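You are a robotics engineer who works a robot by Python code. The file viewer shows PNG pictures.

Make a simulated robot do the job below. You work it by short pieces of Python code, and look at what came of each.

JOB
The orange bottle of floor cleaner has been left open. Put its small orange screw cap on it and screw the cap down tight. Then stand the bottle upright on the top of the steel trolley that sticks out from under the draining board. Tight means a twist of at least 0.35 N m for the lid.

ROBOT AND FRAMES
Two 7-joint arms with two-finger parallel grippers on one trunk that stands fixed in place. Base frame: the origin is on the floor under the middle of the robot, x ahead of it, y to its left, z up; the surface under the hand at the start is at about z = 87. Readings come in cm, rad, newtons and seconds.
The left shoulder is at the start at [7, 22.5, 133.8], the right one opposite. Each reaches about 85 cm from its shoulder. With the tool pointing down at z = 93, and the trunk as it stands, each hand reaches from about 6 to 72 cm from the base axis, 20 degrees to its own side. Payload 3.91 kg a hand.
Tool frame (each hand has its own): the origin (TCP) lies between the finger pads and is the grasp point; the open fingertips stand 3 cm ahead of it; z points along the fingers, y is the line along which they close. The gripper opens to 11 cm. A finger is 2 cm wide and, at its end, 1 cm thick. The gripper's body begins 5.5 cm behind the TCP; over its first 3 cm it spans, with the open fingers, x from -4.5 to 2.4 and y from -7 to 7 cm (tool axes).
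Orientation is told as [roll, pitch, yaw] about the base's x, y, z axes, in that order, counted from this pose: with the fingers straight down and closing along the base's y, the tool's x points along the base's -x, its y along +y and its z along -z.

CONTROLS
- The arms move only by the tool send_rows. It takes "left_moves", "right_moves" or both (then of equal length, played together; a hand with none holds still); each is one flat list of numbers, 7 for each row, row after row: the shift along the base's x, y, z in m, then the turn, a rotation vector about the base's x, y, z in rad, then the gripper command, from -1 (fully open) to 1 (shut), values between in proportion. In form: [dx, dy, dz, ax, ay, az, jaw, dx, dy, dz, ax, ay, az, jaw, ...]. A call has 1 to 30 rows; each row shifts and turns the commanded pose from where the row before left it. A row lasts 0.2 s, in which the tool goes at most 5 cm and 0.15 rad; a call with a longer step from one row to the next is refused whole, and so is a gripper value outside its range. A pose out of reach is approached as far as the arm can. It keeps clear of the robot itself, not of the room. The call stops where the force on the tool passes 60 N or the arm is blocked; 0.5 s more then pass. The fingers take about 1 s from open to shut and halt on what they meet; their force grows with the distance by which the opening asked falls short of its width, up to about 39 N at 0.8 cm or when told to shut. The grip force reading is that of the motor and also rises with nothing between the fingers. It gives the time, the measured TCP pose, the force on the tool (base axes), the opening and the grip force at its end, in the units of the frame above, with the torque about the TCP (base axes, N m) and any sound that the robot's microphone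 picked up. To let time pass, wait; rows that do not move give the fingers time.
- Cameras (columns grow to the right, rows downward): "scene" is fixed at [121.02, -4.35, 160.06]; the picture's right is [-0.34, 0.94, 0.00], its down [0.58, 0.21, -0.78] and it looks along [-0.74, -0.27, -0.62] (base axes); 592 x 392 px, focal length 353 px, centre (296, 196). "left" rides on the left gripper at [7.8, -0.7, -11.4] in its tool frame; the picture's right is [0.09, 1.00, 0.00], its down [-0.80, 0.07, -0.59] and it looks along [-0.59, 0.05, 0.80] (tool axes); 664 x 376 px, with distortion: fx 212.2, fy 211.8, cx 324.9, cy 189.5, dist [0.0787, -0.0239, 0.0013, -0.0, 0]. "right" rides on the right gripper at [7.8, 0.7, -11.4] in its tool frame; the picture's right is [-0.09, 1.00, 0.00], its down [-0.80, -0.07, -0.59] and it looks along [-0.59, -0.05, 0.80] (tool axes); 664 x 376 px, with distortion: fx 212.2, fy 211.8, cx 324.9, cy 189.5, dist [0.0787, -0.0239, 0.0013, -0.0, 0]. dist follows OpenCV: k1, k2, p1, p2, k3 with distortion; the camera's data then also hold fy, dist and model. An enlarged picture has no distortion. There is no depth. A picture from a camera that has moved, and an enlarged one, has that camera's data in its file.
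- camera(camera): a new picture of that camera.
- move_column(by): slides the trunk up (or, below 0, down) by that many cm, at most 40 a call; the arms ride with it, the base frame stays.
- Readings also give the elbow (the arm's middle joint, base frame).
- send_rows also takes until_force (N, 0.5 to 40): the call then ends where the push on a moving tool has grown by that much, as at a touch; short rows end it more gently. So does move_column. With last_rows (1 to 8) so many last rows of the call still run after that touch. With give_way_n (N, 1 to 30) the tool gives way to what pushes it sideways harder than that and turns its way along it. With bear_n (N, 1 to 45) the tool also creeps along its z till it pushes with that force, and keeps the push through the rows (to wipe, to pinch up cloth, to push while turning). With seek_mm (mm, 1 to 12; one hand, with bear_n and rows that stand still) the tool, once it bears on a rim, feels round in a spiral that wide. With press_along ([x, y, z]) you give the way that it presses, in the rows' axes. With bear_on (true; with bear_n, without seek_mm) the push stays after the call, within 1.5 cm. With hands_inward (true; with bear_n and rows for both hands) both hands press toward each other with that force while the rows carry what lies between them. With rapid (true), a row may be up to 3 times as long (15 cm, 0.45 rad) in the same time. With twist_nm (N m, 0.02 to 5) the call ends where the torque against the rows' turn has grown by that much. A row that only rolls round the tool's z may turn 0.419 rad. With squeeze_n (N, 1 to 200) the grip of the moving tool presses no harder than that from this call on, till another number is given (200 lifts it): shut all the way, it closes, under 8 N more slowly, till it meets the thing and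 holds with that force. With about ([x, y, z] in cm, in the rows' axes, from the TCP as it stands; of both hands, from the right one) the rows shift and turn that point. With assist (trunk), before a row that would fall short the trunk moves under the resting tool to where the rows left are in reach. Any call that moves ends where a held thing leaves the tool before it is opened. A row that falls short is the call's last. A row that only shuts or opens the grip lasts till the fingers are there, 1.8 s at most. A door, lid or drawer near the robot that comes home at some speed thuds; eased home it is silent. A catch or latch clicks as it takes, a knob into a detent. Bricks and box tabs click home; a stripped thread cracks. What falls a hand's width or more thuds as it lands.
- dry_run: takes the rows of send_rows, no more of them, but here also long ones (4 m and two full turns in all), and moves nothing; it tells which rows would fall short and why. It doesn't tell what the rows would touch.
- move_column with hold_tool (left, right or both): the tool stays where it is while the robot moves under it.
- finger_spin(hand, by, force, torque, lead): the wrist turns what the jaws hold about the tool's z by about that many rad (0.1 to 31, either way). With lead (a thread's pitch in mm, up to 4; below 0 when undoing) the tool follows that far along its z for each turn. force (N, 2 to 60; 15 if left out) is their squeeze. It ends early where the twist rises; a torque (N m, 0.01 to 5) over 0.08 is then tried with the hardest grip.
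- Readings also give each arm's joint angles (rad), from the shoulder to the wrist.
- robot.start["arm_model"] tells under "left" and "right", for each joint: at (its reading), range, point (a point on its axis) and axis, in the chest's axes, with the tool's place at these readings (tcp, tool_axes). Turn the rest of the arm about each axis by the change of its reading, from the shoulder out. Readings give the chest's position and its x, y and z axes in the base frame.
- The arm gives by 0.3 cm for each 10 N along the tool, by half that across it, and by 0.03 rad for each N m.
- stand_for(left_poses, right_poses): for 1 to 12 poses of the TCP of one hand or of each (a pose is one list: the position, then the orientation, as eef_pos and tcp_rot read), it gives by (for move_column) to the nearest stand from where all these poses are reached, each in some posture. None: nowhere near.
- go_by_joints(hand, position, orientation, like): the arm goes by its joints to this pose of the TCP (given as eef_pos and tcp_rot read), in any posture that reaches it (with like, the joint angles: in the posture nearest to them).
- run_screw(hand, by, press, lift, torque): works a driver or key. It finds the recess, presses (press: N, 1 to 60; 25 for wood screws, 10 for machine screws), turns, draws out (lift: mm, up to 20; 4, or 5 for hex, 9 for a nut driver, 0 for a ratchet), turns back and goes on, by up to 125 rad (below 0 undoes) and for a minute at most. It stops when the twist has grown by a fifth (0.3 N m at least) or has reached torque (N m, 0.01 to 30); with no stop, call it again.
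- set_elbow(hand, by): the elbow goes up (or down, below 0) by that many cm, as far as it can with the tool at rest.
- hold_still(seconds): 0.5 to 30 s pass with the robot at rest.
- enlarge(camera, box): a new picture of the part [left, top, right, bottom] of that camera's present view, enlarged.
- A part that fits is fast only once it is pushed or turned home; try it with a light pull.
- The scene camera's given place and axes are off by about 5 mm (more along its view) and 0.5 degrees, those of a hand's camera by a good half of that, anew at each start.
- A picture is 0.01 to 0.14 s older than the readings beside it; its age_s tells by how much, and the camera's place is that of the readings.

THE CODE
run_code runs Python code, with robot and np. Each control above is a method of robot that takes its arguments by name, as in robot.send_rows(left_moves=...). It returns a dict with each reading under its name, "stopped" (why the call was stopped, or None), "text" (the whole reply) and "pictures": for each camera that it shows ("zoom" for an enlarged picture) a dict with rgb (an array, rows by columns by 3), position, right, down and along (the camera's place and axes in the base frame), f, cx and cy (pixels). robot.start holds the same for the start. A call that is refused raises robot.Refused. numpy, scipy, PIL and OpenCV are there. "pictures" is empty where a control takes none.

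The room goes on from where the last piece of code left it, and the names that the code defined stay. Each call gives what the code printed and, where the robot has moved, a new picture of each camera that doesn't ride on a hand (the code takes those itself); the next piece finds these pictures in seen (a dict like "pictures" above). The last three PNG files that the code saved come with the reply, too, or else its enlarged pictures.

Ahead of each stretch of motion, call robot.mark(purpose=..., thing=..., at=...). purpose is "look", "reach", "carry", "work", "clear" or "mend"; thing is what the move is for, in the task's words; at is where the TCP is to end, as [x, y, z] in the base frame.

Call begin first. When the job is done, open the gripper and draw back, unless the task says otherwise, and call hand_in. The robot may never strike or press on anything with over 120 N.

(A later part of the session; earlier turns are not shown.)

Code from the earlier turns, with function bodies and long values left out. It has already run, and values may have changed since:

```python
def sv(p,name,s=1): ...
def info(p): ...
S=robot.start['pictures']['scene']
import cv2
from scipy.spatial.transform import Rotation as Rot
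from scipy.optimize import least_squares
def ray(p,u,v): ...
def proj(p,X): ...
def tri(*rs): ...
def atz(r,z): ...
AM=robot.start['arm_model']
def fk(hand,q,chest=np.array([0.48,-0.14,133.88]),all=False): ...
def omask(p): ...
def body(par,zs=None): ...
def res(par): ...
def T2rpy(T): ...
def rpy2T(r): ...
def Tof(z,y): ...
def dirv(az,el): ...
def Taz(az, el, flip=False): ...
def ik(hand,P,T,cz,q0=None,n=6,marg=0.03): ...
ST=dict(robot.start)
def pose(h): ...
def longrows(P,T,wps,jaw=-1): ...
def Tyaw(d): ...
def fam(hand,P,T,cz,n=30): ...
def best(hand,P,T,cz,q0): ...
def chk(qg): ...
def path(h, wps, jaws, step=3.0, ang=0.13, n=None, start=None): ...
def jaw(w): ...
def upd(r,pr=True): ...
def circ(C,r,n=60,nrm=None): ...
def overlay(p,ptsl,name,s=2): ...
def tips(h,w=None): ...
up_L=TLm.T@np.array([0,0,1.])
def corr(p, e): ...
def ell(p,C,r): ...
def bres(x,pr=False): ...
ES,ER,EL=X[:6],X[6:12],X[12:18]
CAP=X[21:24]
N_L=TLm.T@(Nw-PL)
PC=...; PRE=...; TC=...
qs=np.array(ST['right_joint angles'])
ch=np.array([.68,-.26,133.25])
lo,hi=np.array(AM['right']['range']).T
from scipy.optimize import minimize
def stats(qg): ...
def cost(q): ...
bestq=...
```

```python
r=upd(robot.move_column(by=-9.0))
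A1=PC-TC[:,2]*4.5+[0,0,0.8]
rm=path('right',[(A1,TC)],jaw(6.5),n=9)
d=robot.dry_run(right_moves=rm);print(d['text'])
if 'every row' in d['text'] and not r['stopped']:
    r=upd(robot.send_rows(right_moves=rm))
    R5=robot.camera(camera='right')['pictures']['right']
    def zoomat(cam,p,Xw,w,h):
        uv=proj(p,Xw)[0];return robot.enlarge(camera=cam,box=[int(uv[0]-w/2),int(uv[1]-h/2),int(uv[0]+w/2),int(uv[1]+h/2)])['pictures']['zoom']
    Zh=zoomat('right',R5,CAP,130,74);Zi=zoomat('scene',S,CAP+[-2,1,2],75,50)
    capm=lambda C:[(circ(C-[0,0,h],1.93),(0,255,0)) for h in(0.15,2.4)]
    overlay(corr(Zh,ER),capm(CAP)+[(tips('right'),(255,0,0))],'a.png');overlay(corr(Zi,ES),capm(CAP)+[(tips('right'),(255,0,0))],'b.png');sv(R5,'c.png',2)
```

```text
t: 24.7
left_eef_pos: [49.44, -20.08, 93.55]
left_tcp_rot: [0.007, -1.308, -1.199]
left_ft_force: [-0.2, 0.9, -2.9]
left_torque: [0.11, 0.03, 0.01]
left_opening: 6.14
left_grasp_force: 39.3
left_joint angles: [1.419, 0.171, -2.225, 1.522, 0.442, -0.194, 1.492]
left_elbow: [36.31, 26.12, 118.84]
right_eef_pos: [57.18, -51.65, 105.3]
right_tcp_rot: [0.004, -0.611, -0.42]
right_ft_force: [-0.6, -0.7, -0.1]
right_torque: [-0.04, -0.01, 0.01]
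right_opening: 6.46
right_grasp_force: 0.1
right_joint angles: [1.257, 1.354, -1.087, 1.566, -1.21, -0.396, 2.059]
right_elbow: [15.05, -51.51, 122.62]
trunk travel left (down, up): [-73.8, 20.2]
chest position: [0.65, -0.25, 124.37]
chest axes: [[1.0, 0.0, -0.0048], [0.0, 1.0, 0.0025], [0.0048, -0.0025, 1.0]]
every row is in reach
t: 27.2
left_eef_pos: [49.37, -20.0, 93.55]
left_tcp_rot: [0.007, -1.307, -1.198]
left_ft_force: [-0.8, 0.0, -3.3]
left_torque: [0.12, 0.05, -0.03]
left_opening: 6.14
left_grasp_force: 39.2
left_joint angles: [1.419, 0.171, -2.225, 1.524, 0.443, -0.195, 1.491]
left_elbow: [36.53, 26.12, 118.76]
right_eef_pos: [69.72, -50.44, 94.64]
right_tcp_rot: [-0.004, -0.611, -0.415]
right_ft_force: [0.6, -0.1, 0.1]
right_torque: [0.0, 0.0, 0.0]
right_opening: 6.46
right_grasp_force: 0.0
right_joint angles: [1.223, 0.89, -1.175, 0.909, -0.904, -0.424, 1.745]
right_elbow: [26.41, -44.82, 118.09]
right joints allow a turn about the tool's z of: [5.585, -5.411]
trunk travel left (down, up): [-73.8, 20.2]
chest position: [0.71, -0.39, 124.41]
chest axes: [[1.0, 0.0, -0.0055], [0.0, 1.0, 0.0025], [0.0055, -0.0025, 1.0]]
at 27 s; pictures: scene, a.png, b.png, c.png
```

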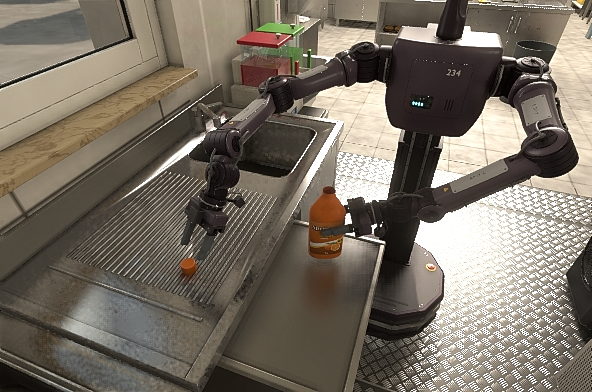

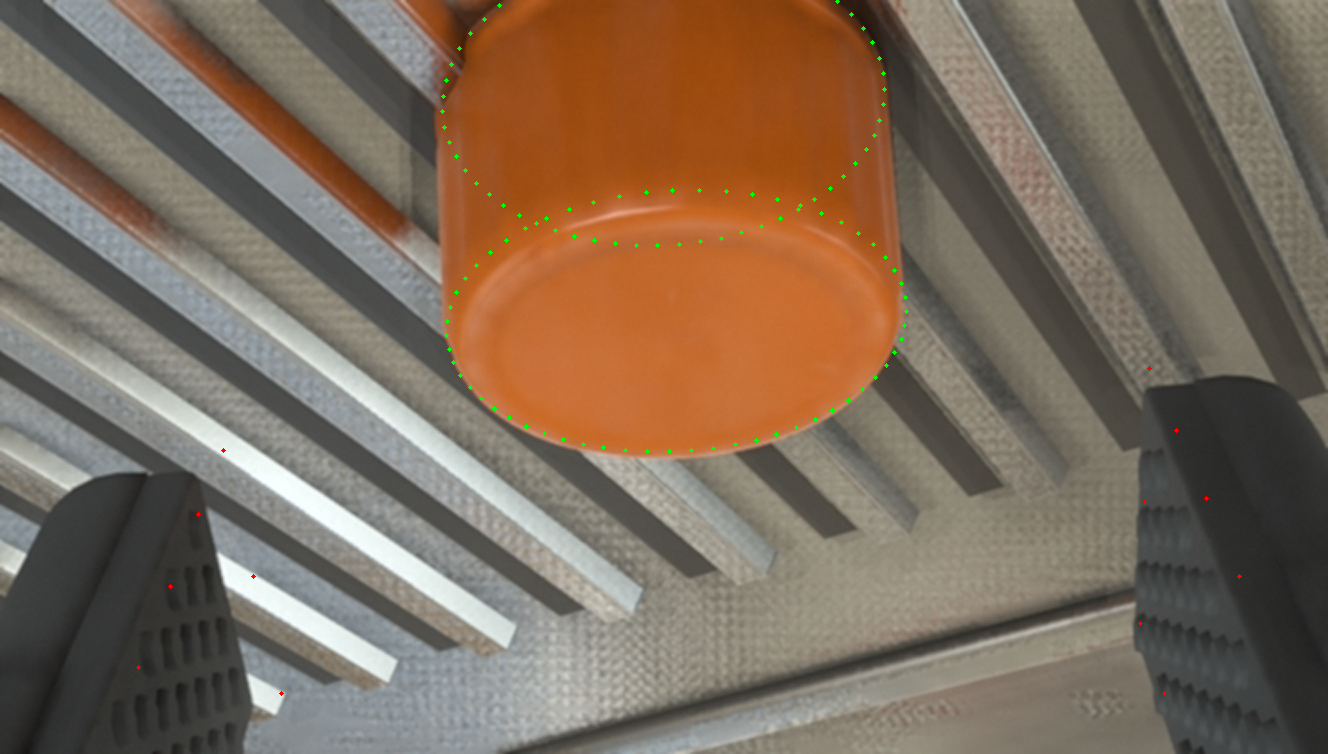

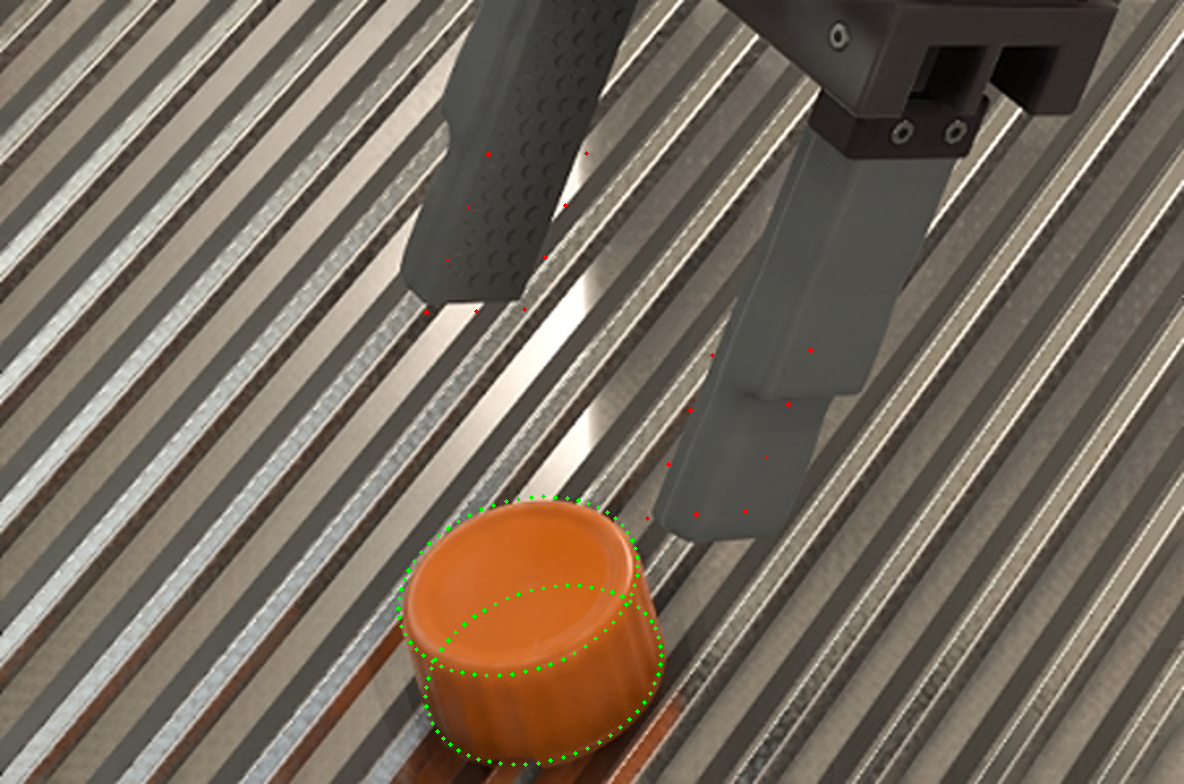

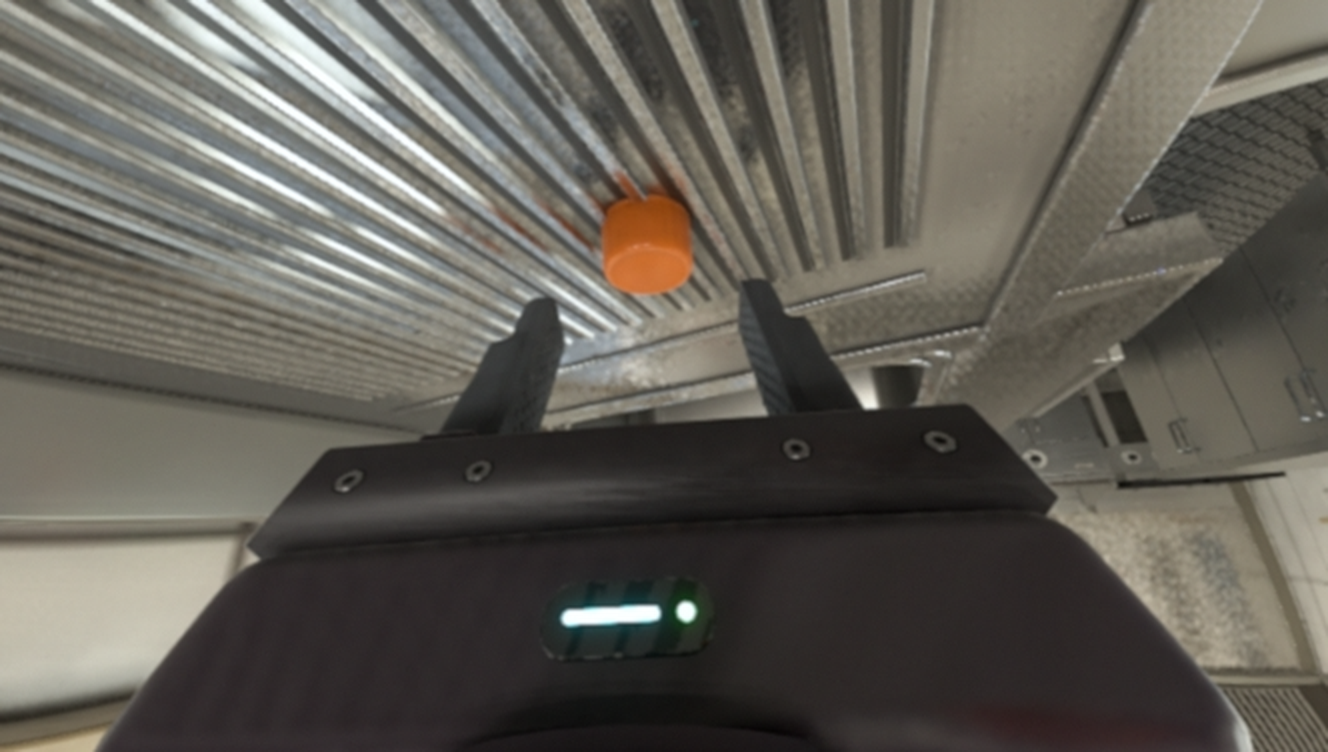

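```python
rm=path('right',[(PC+[0.03,-0.02,0.05],TC)],jaw(5.4),n=6)
r=upd(robot.send_rows(right_moves=rm,until_force=6))
Zh2=robot.enlarge(camera='right',box=[255,115,395,205])['pictures']['zoom'];Zi2=zoomat('scene',S,CAP+[-1,0.5,1],60,40)
overlay(corr(Zh2,ER),capm(CAP),'a.png');overlay(corr(Zi2,ES),capm(CAP)+[(tips('right'),(255,0,0))],'b.png')
P,T=pose('right');print('cap axis in tool',T.T@(CAP-P))
```

```text
t: 30.3
left_eef_pos: [49.41, -19.98, 93.53]
left_tcp_rot: [0.007, -1.307, -1.198]
left_ft_force: [0.1, 0.8, -3.2]
left_torque: [0.13, 0.04, -0.01]
left_opening: 6.14
left_grasp_force: 39.1
left_joint angles: [1.419, 0.171, -2.225, 1.524, 0.443, -0.195, 1.491]
left_elbow: [36.53, 26.12, 118.76]
right_eef_pos: [72.13, -51.53, 90.64]
right_tcp_rot: [-0.003, -0.61, -0.413]
right_ft_force: [0.6, -0.4, -0.4]
right_torque: [0.03, 0.01, 0.0]
right_opening: 5.38
right_grasp_force: 0.1
right_joint angles: [1.222, 0.73, -1.201, 0.6, -0.791, -0.333, 1.6]
right_elbow: [29.31, -41.04, 116.87]
right joints allow a turn about the tool's z of: [5.585, -5.411]
trunk travel left (down, up): [-73.8, 20.2]
chest position: [0.75, -0.37, 124.41]
chest axes: [[1.0, 0.0, -0.0059], [0.0, 1.0, 0.0023], [0.0059, -0.0023, 1.0]]
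cap axis in tool [-0.02669259 -0.10739101  1.48835179]
at 30 s; pictures: scene, a.png, b.png
```

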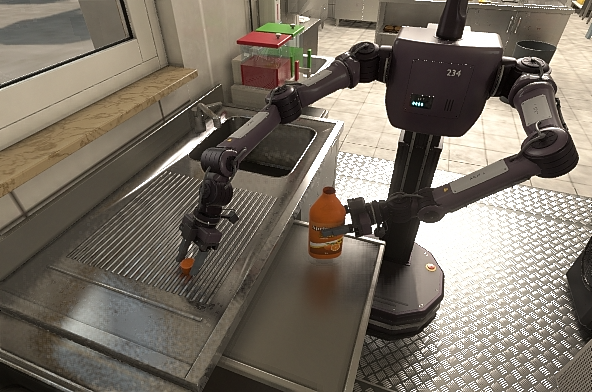

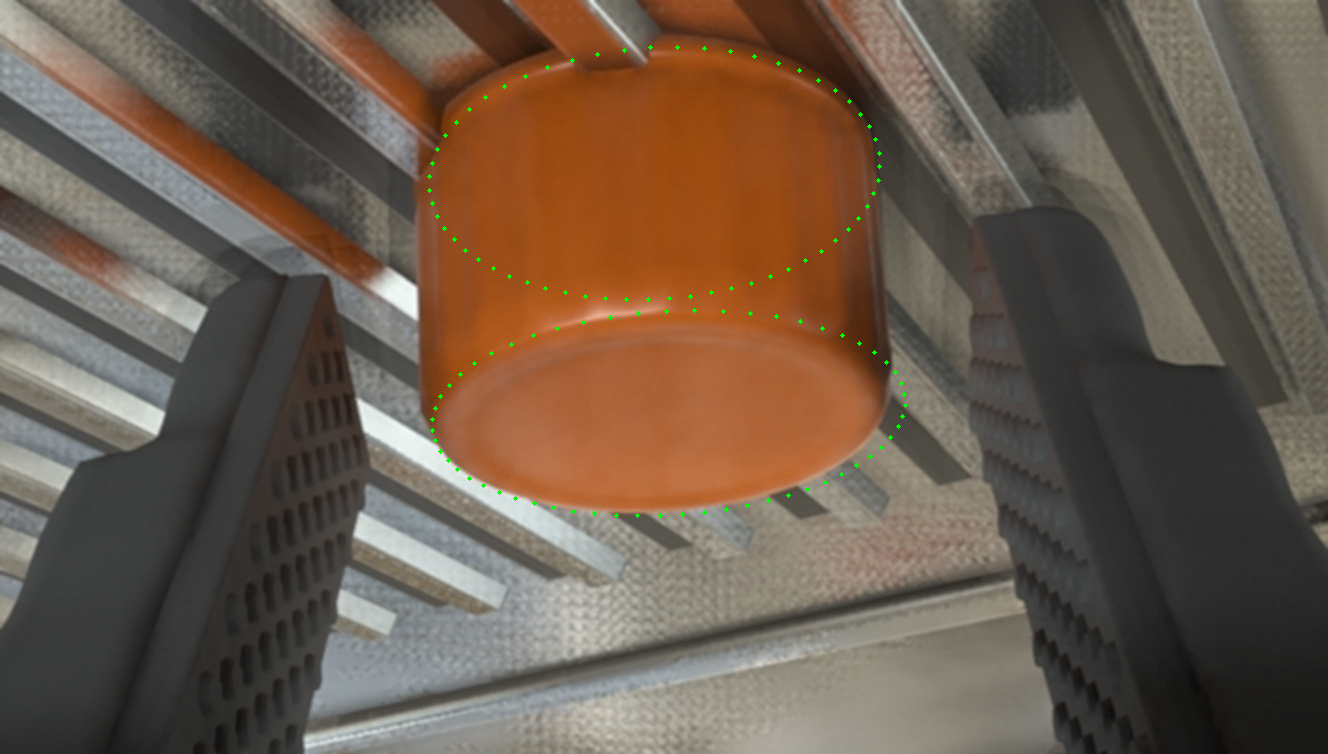

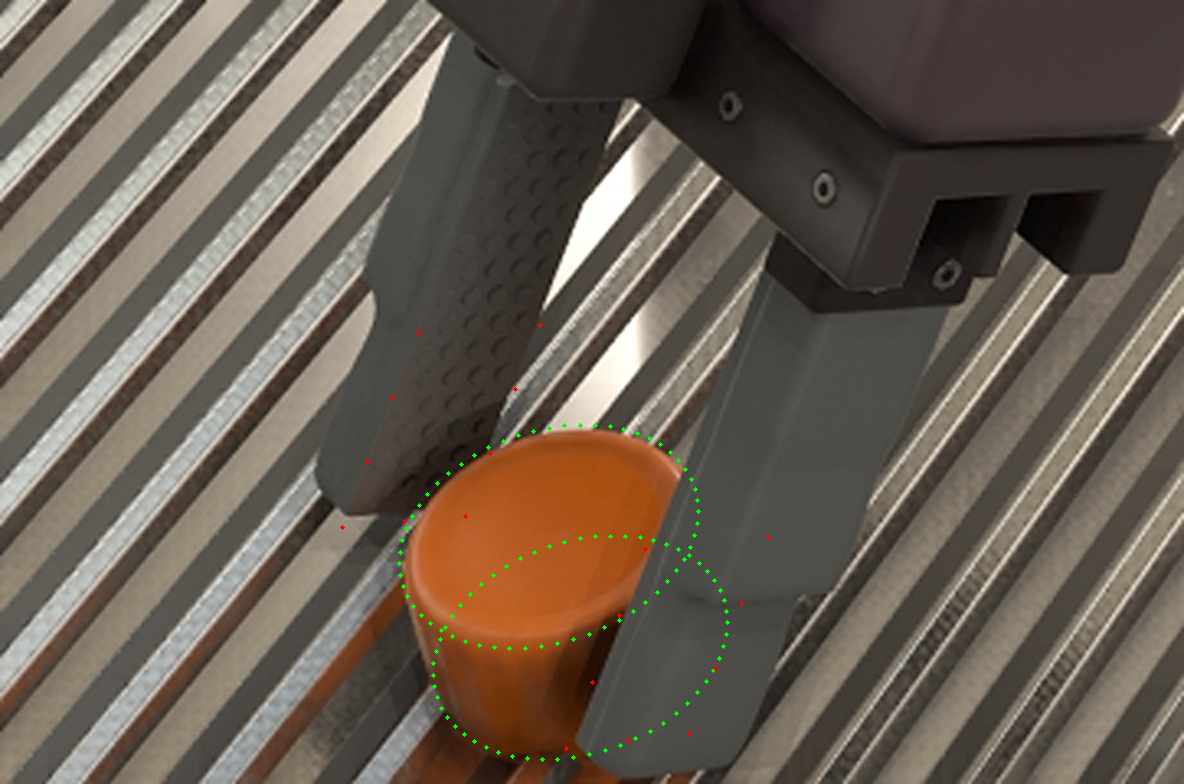

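```python
r=upd(robot.send_rows(right_moves=[0,0,0,0,0,0,1.0]))
Zh3=robot.enlarge(camera='right',box=[255,115,395,205])['pictures']['zoom'];Zi3=zoomat('scene',S,CAP+[-1,0.5,1],60,40)
overlay(corr(Zh3,ER),capm(CAP),'a.png');overlay(corr(Zi3,ES),capm(CAP),'b.png')
PG,TG=pose('right')
```

```text
t: 31.6
left_eef_pos: [49.41, -19.98, 93.53]
left_tcp_rot: [0.007, -1.307, -1.198]
left_ft_force: [-0.7, 0.5, -2.6]
left_mean force: [0.09, -0.02, -2.82]
left_torque: [0.12, 0.05, -0.03]
left_opening: 6.14
left_grasp_force: 38.8
left_joint angles: [1.419, 0.171, -2.225, 1.524, 0.443, -0.195, 1.491]
left_elbow: [36.53, 26.12, 118.76]
right_eef_pos: [72.02, -51.62, 90.68]
right_tcp_rot: [0.006, -0.608, -0.428]
right_ft_force: [1.5, -0.1, 0.9]
right_mean force: [-0.01, -0.13, 0.39]
right_torque: [-0.03, -0.04, -0.02]
right_opening: 3.84
right_grasp_force: 38.3
right_joint angles: [1.218, 0.735, -1.196, 0.606, -0.791, -0.333, 1.609]
right_elbow: [29.49, -41.06, 117.22]
right joints allow a turn about the tool's z of: [5.585, -5.411]
trunk travel left (down, up): [-73.8, 20.2]
chest position: [0.74, -0.37, 124.41]
chest axes: [[1.0, 0.0, -0.0058], [0.0, 1.0, 0.0023], [0.0058, -0.0023, 1.0]]
at 32 s; pictures: scene, a.png, b.png
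```

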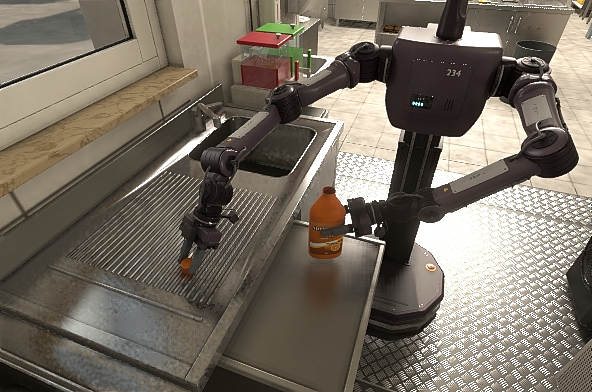

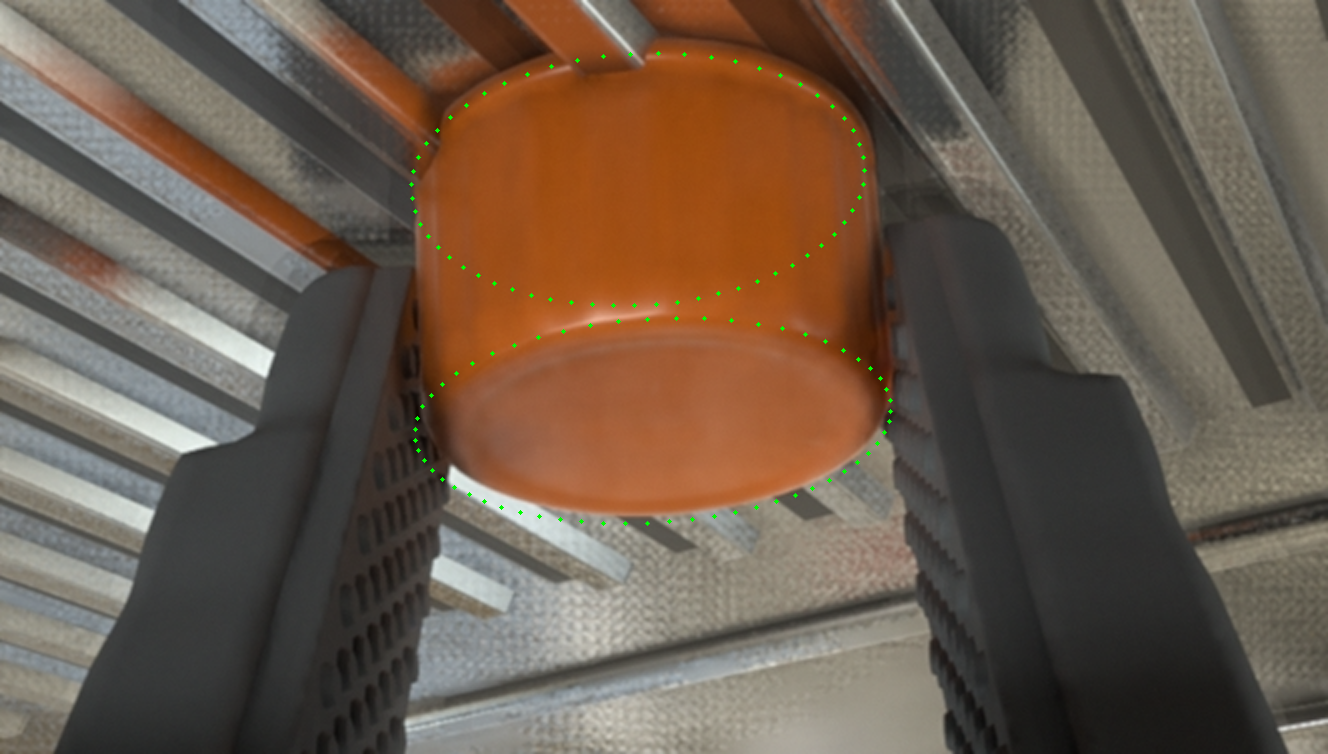

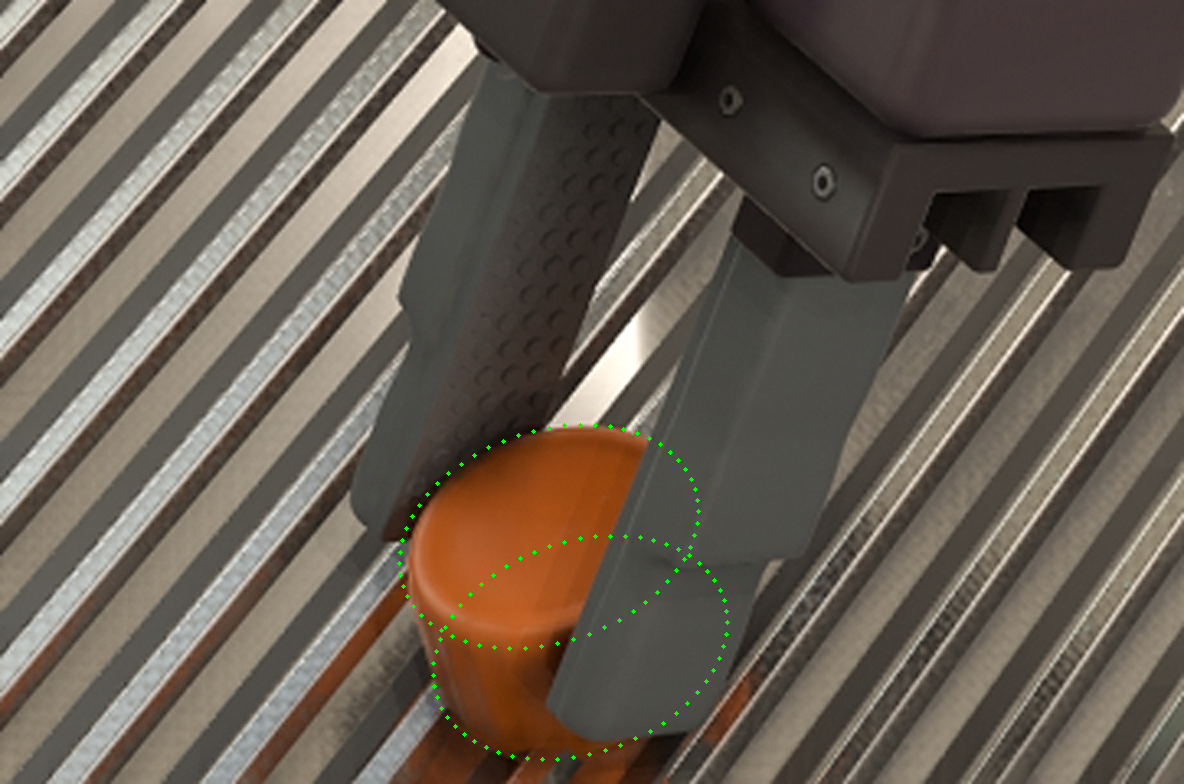

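```python
CB_T=TG.T@(CAP+[0,0,-2.4+0.06]-PG);CB_T[1]=0;up_T=TG.T@np.array([0,0,1.]);up_T[1]=0;up_T/=np.linalg.norm(up_T);print(CB_T,up_T)
PL,TLm=pose('left');Nn=PL+TLm@N_L;print('neck',Nn,TLm@up_L)
elc=np.degrees(np.arcsin(-up_T[2]));print(elc)
TP=Taz(22,elc);PP=Nn+[0,0,1.3]-TP@CB_T;print(PP)
robot.mark(purpose='carry',thing='small orange screw cap, onto the bottle',at=[float(x) for x in (PP-[0,0,2.3]).round(1)])
rm=path('right',[(PG+[-1.2,0.5,4],TG),([60,-39,107.5],Taz(-5,elc)),(PP+[1.5,-4,2],Taz(18,elc)),(PP,TP)],1.0,n=20)
d=robot.dry_run(right_moves=rm);print(d['text'])
if 'every row' in d['text']:
    r=upd(robot.send_rows(right_moves=rm))
    R6=robot.camera(camera='right')['pictures']['right']
    PL,TLm=pose('left');Nn=PL+TLm@N_L;P,T=pose('right');CB=P+T@CB_T;print(Nn,CB)
    Zj=zoomat('right',R6,Nn+[0,0,1.2],150,100);Zk=zoomat('scene',S,Nn+[0,0,1.2],54,36)
    m=[(circ(Nn,1.70),(0,255,0)),(circ(CB,1.97),(0,0,255)),(circ(CB+[0,0,2.25],1.9),(0,0,255))]
    overlay(corr(Zj,ER),m,'a.png');overlay(corr(Zk,ES),m,'b.png')
```

```text
[1.27707276 0.         3.47829334] [-0.57123395  0.         -0.82078729]
neck [ 49.84052953 -21.18834737 104.89374676] [-0.00483809 -0.00194615  0.9999864 ]
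55.163682506458265
[ 48.97016894 -21.53999588 109.77819304]
every row is in reach
t: 36.8
left_eef_pos: [49.41, -19.98, 93.53]
left_tcp_rot: [0.007, -1.307, -1.198]
left_ft_force: [0.9, -0.4, -3.2]
left_torque: [0.09, 0.03, 0.01]
left_opening: 6.14
left_grasp_force: 39.5
left_joint angles: [1.398, 0.161, -2.231, 1.497, 0.454, -0.187, 1.485]
left_elbow: [36.16, 25.67, 118.67]
right_eef_pos: [48.96, -21.73, 109.92]
right_tcp_rot: [-0.005, -0.61, 0.391]
right_ft_force: [0.0, 0.4, -0.1]
right_torque: [-0.02, -0.03, -0.02]
right_opening: 3.84
right_grasp_force: 39.0
right_joint angles: [1.405, 1.216, -1.107, 2.213, -1.342, -0.208, 2.126]
right_elbow: [19.08, -49.82, 123.99]
right joints allow a turn about the tool's z of: [0.873, -5.061]
trunk travel left (down, up): [-73.8, 20.2]
chest position: [0.64, -0.26, 125.16]
chest axes: [[1.0, 0.0, -0.005], [0.0, 1.0, 0.002], [0.005, -0.002, 1.0]]
[ 49.84052953 -21.18834737 104.89374676] [ 49.8410711  -21.38561212 106.33746597]
at 37 s; pictures: scene, a.png, b.png
```

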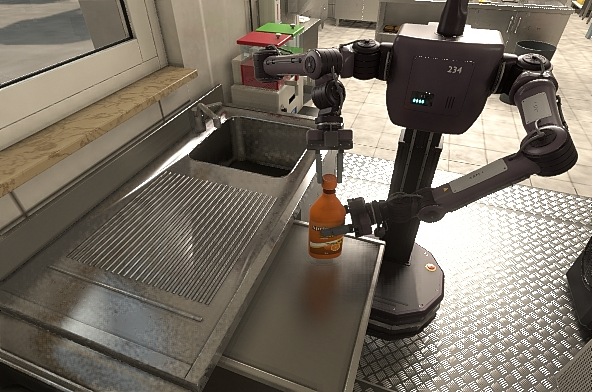

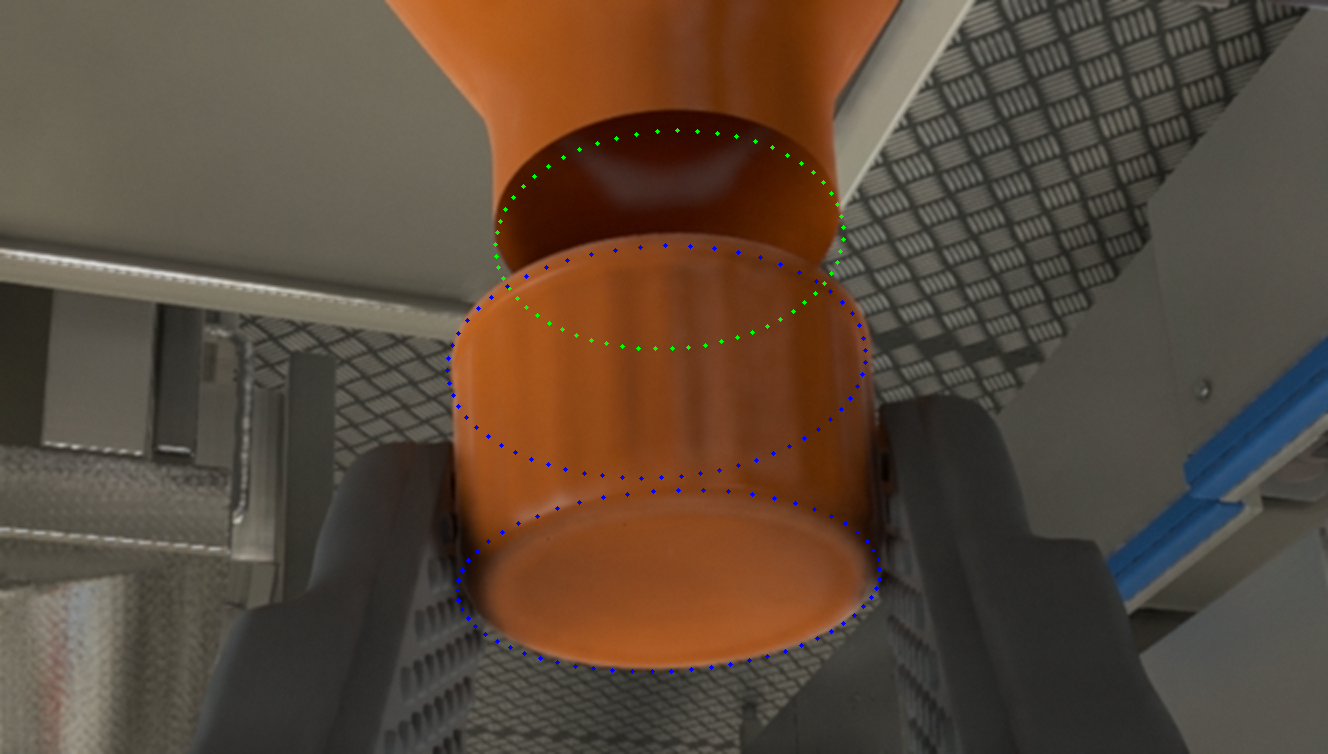

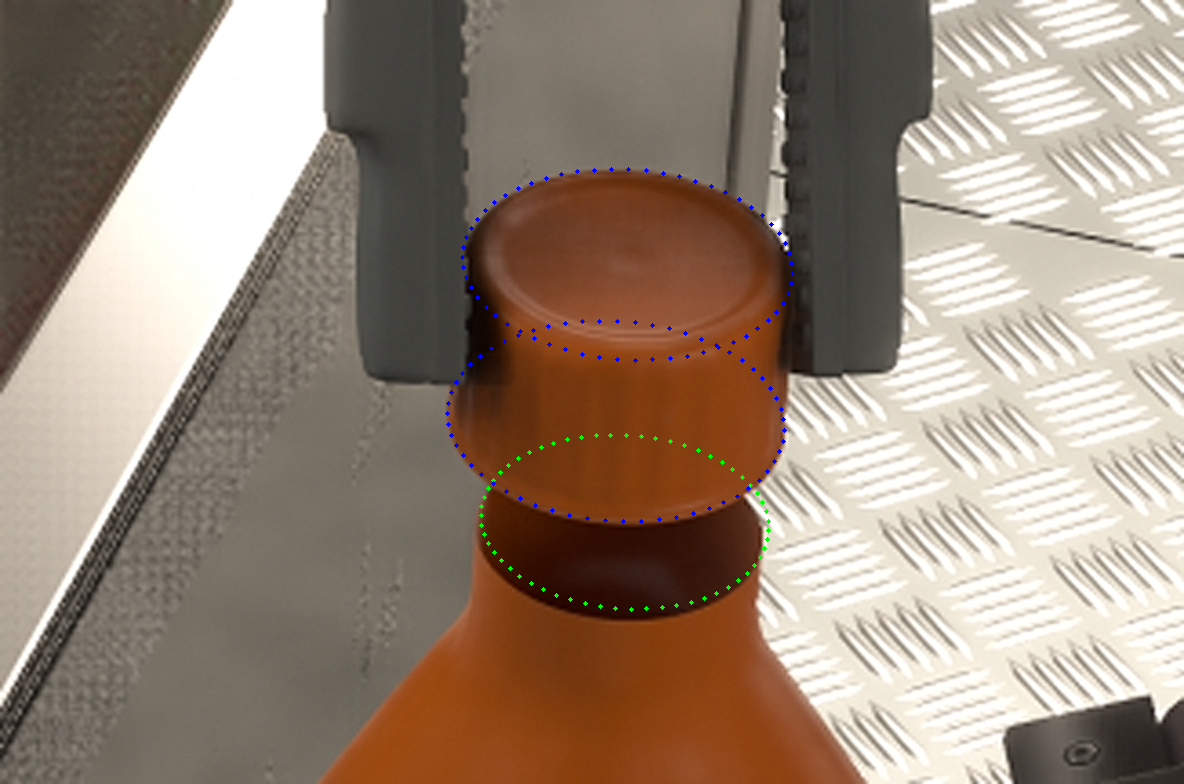

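```python
def ext(p,C,r):
    uv=proj(p,circ(C,r,400))*2;return uv[:,0].min(),uv[:,0].max(),uv[:,1].min(),uv[:,1].max()
def fitc(obs,C0,r0):
    def rr(x):
        o=[]
        for p,vals in obs:
            e=ext(p,x[:3],x[3]);o+=[e[i]-v for i,v in enumerate(vals) if v is not None]
        return np.array(o+[(x[3]-r0)*100])
    f=least_squares(rr,np.r_[C0,r0],diff_step=1e-5);return f.x.round(3),f.fun.round(1)
# close crops to check the edge picks
a=cv2.resize(Zj['rgb'],None,fx=2,fy=2,interpolation=cv2.INTER_CUBIC);b=cv2.resize(Zk['rgb'],None,fx=2,fy=2,interpolation=cv2.INTER_CUBIC)
def prof(im,u,v,du,dv,n=12):
    xs=np.arange(-n,n+1);c=np.array([im[v+dv*k,u+du*k].astype(float) for k in xs]);g=np.linalg.norm(np.diff(c,axis=0),axis=1);i=g.argmax()
    return (u if du else v)+xs[i]+0.5
nR=[prof(a,495,215,1,0),prof(a,840,190,1,0),prof(a,680,110,0,1),None];cR=[prof(a,450,365,1,0),prof(a,872,345,1,0),prof(a,672,233,0,1),None]
nS=[prof(b,479,535,1,0),prof(b,762,540,1,0),None,prof(b,628,619,0,1)];cS=[prof(b,448,415,1,0),prof(b,786,425,1,0),None,prof(b,628,524,0,1)]
print(nR,cR,nS,cS)
nR[1]=840
fn=fitc([(corr(Zj,ER),nR),(corr(Zk,ES),nS)],Nn,1.69);fc=fitc([(corr(Zj,ER),cR),(corr(Zk,ES),cS)],CB,1.98)
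print(fn,fc,fn[0]-fc[0])
```

```text
[np.float64(494.5), np.float64(836.5), np.float64(108.5), None] [np.float64(450.5), np.float64(872.5), np.float64(232.5), None] [np.float64(476.5), np.float64(762.5), None, np.float64(620.5)] [np.float64(446.5), np.float64(786.5), None, np.float64(524.5)]
(array([ 49.812, -21.221, 104.683,   1.692]), array([-1.5, -1.7, -0.1,  2. ,  1.9, -0.1,  0.2])) (array([ 49.782, -21.365, 106.261,   1.987]), array([-1.5, -1.6, -0.1,  2.4,  1.5, -0. ,  0.7])) [ 0.03   0.144 -1.578 -0.295]
at 37 s; pictures: none, as the robot has not moved
```

```python
def step(h,d,n,j,rot=(0,0,0),**kw):
    rows=[];d=np.array(d)/100/n
    for i in range(n):rows+=[float(x) for x in d]+[float(x)/n for x in rot]+[j]
    return upd(robot.send_rows(**{h+'_moves':rows},**kw))
r=step('right',[0.03,0.14,-1.15],3,1.0)
def look():
    global Zj,Zk,a,b
    Zj=robot.enlarge(camera='right',box=[250,100,400,200])['pictures']['zoom'];Zk=zoomat('scene',S,Nn+[0,0,1.2],54,36)
    a=cv2.resize(Zj['rgb'],None,fx=2,fy=2,interpolation=cv2.INTER_CUBIC);b=cv2.resize(Zk['rgb'],None,fx=2,fy=2,interpolation=cv2.INTER_CUBIC)
    sv(Zj,'a.png',2);sv(Zk,'b.png',2)
look()
```

```text
t: 37.6
left_eef_pos: [49.4, -19.98, 93.53]
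left_tcp_rot: [0.007, -1.307, -1.198]
left_ft_force: [-0.4, -0.3, -2.9]
left_torque: [0.13, 0.04, 0.0]
left_opening: 6.14
left_grasp_force: 38.9
left_joint angles: [1.398, 0.161, -2.231, 1.497, 0.454, -0.187, 1.485]
left_elbow: [36.16, 25.67, 118.67]
right_eef_pos: [49.11, -21.47, 108.84]
right_tcp_rot: [-0.005, -0.608, 0.388]
right_ft_force: [-0.1, -0.3, 0.3]
right_torque: [0.01, 0.02, 0.03]
right_opening: 3.84
right_grasp_force: 39.2
right_joint angles: [1.375, 1.218, -1.122, 2.213, -1.311, -0.237, 2.114]
right_elbow: [18.96, -49.91, 123.81]
right joints allow a turn about the tool's z of: [0.873, -5.061]
trunk travel left (down, up): [-74.7, 19.3]
chest position: [0.63, -0.26, 125.16]
chest axes: [[1.0, 0.0, -0.0049], [0.0, 1.0, 0.0019], [0.0049, -0.0019, 1.0]]
at 38 s; pictures: scene, a.png, b.png
```

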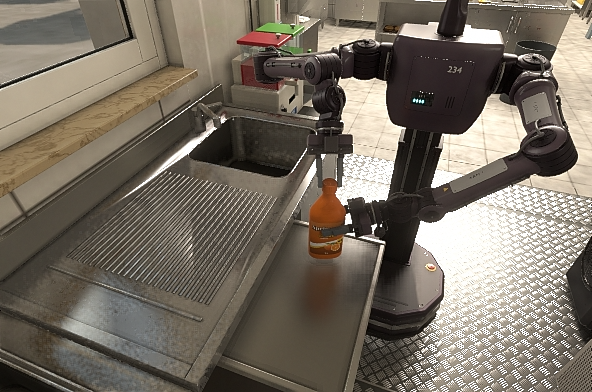

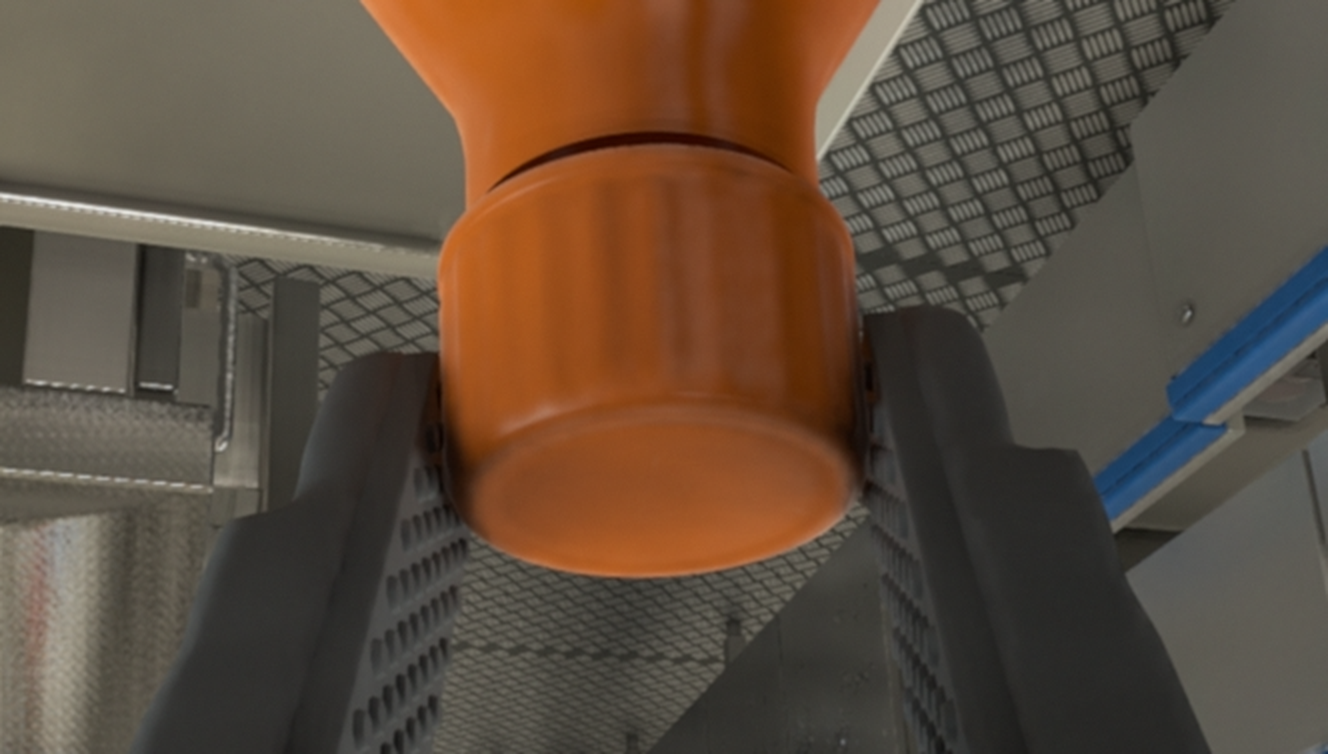

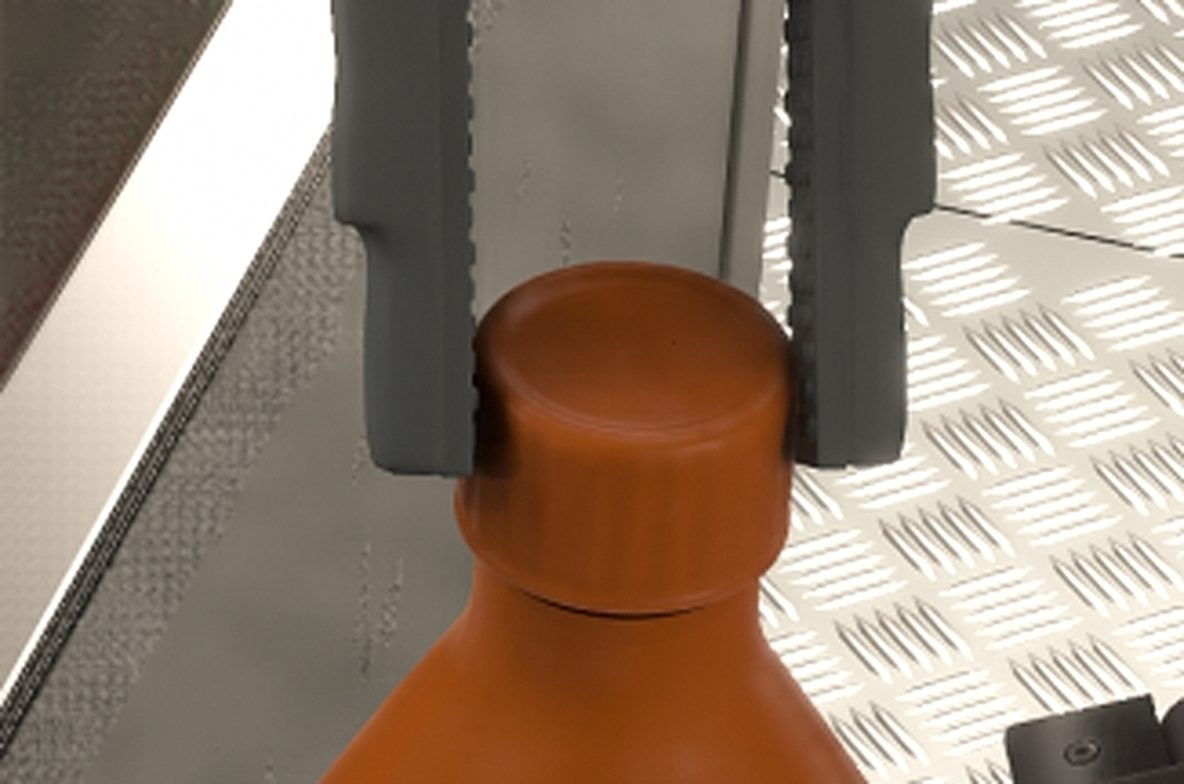

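```python
col=lambda im,u,v0,v1:[(v,int(im[v,u].astype(int).sum())) for v in range(v0,v1,2)]
print(col(a,655,124,152));print(col(b,630,602,628))
nR=[467,818,131,None];cR=[439,855,144,None];nS=[476.5,762.5,None,620.5];cS=[455,790,None,614]
fn=fitc([(corr(Zj,ER),nR),(corr(Zk,ES),nS)],Nn,1.69);fc=fitc([(corr(Zj,ER),cR),(corr(Zk,ES),cS)],CB,1.98)
print(fn,fc,fn[0]-fc[0])
```

```text
[(124, 183), (126, 187), (128, 193), (130, 158), (132, 88), (134, 54), (136, 54), (138, 55), (140, 49), (142, 87), (144, 180), (146, 242), (148, 249), (150, 244)]
[(602, 205), (604, 209), (606, 206), (608, 218), (610, 238), (612, 208), (614, 134), (616, 81), (618, 78), (620, 136), (622, 202), (624, 206), (626, 191)]
(array([ 49.992, -21.288, 104.778,   1.68 ]), array([ 4.6,  7. ,  0.4, -6.4, -8. ,  0.6, -1. ])) (array([ 50.003, -21.262, 105.117,   1.969]), array([ 4.4,  6.1,  0.4, -6.2, -6.9,  0.5, -1.1])) [-0.011 -0.026 -0.339 -0.289]
at 38 s; pictures: none, as the robot has not moved
```

```python
P0,_=pose('right')
r=step('right',[-0.01,-0.02,-2.0],12,1.0,until_force=4)
print(pose('right')[0]-P0)
look()
```

```text
t: 39.6
left_eef_pos: [49.62, -19.95, 93.2]
left_tcp_rot: [0.006, -1.305, -1.197]
left_ft_force: [0.9, 0.3, -1.8]
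left_torque: [-0.12, -0.1, 0.0]
left_opening: 6.14
left_grasp_force: 38.6
left_joint angles: [1.393, 0.159, -2.231, 1.489, 0.452, -0.183, 1.485]
left_elbow: [36.1, 25.72, 118.85]
right_eef_pos: [49.13, -21.61, 107.82]
right_tcp_rot: [-0.004, -0.61, 0.388]
right_ft_force: [-0.1, 0.0, -1.0]
right_torque: [0.11, 0.17, 0.06]
right_opening: 3.84
right_grasp_force: 38.9
right_joint angles: [1.354, 1.222, -1.131, 2.21, -1.288, -0.253, 2.098]
right_elbow: [19.03, -50.06, 123.55]
right joints allow a turn about the tool's z of: [0.873, -5.061]
trunk travel left (down, up): [-74.7, 19.3]
chest position: [0.63, -0.26, 125.16]
chest axes: [[1.0, 0.0, -0.0049], [0.0, 1.0, 0.0019], [0.0049, -0.0019, 1.0]]
stopped in row 7 (right hand): the force on the tool changed by as much as was asked; the commanded pose now lies on the row's line, as far along as the tool got
[ 0.02 -0.14 -1.02]
at 40 s; pictures: scene, a.png, b.png
```

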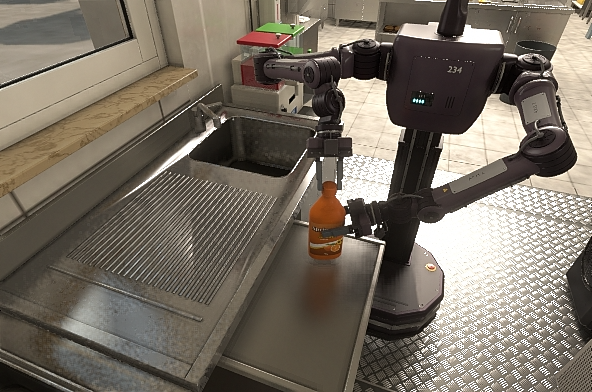

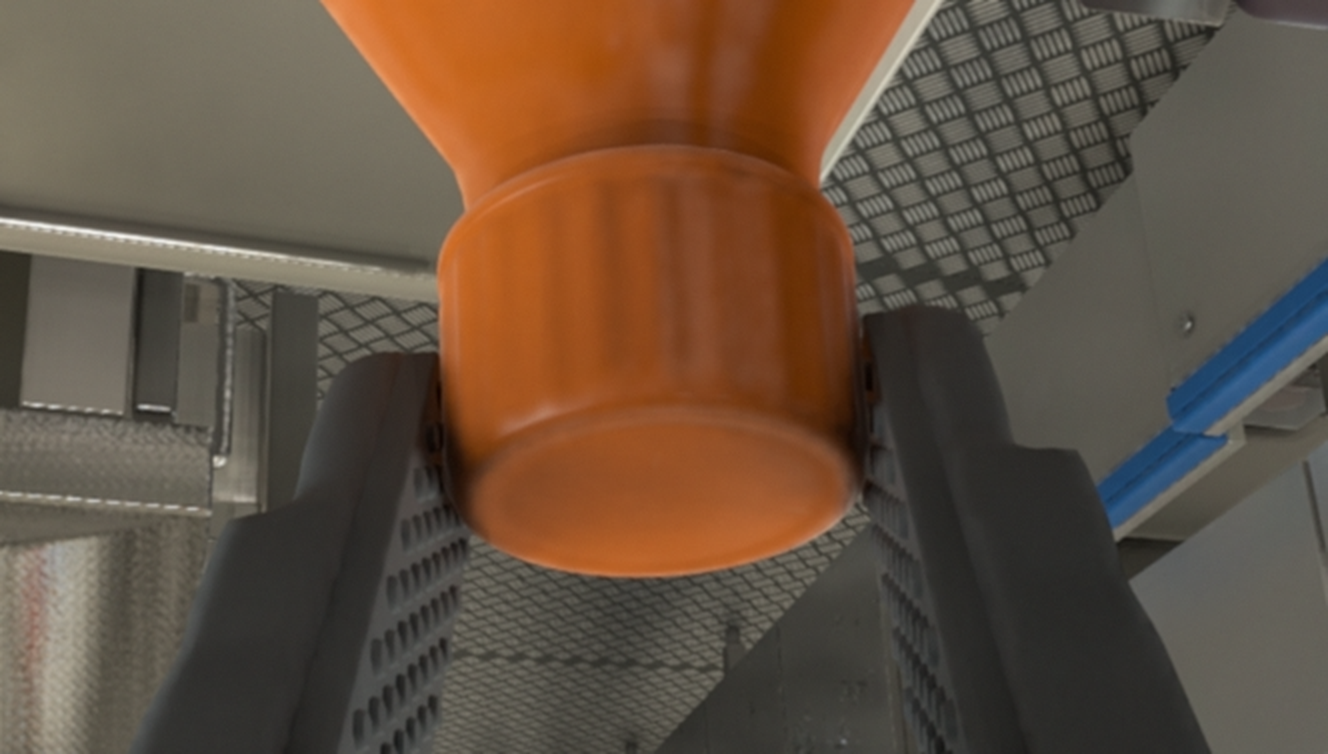

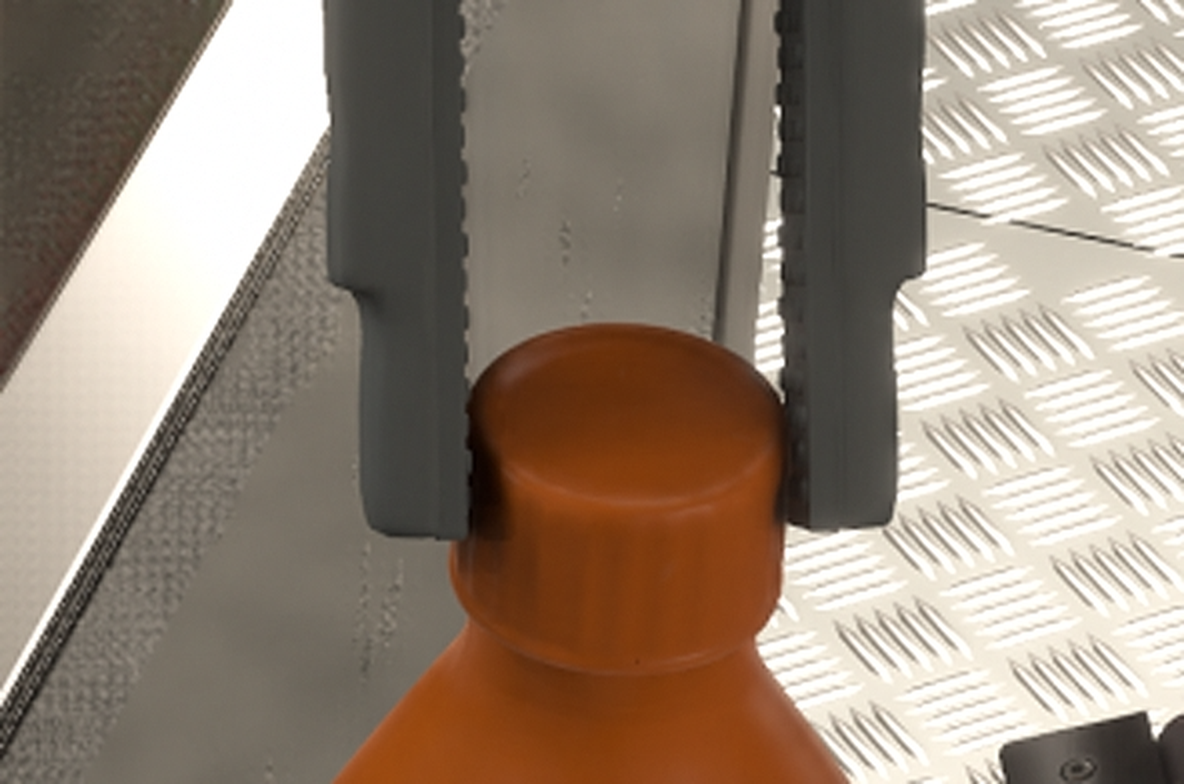

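```python
P,T=pose('right');CB=P+T@CB_T;print(CB)
CT=CB+[-0.04,0,2.4-0.1]
TV=Tyaw(95);PV=CT+[0,0,1.05]
from scipy.spatial.transform import Slerp
sl=Slerp([0,1],Rot.from_matrix([T,TV]));c_T0=T.T@(CT-P);c_T1=TV.T@(CT-PV)
wps=[]
for s in(0.25,0.5,0.75,1):
    Ts=Taz(22.2+(95-22.2)*s,elc+(90-elc)*s) if s<1 else TV
    wps.append((CT-Ts@(c_T0*(1-s)+c_T1*s),Ts))
robot.mark(purpose='reach',thing='small orange screw cap (upright grip for screwing)',at=[float(x) for x in PV.round(1)])
rows=[0,0,0,0,0,0,jaw(5.6)]+path('right',wps,jaw(5.6),n=14)
A=np.array(rows).reshape(-1,7);print(np.linalg.norm(A[:,3:6],axis=1).max())
d=robot.dry_run(right_moves=rows);print(d['text'])
r=upd(robot.send_rows(right_moves=rows[:7]));look()
```

```text
[ 50.01079264 -21.26503378 104.23745314]
0.11554904727798915
every row is in reach
t: 40.9
left_eef_pos: [49.42, -20.02, 93.17]
left_tcp_rot: [0.007, -1.298, -1.198]
left_ft_force: [-0.8, 0.0, -3.3]
left_mean force: [-0.17, 0.17, -2.22]
left_torque: [0.11, 0.04, 0.0]
left_opening: 6.14
left_grasp_force: 38.7
left_joint angles: [1.395, 0.159, -2.231, 1.489, 0.445, -0.185, 1.487]
left_elbow: [35.93, 25.64, 118.67]
right_eef_pos: [49.14, -21.56, 107.79]
right_tcp_rot: [-0.003, -0.605, 0.386]
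right_ft_force: [-0.6, 0.0, 0.7]
right_mean force: [0.07, -0.05, -0.86]
right_torque: [-0.01, -0.01, -0.02]
right_opening: 5.62
right_grasp_force: 0.1
right_joint angles: [1.353, 1.218, -1.131, 2.21, -1.288, -0.253, 2.1]
right_elbow: [18.83, -49.99, 123.5]
right joints allow a turn about the tool's z of: [0.873, -5.061]
trunk travel left (down, up): [-74.7, 19.3]
chest position: [0.63, -0.26, 125.16]
chest axes: [[1.0, 0.0, -0.0049], [0.0, 1.0, 0.002], [0.0049, -0.002, 1.0]]
at 41 s; pictures: scene, a.png, b.png
```

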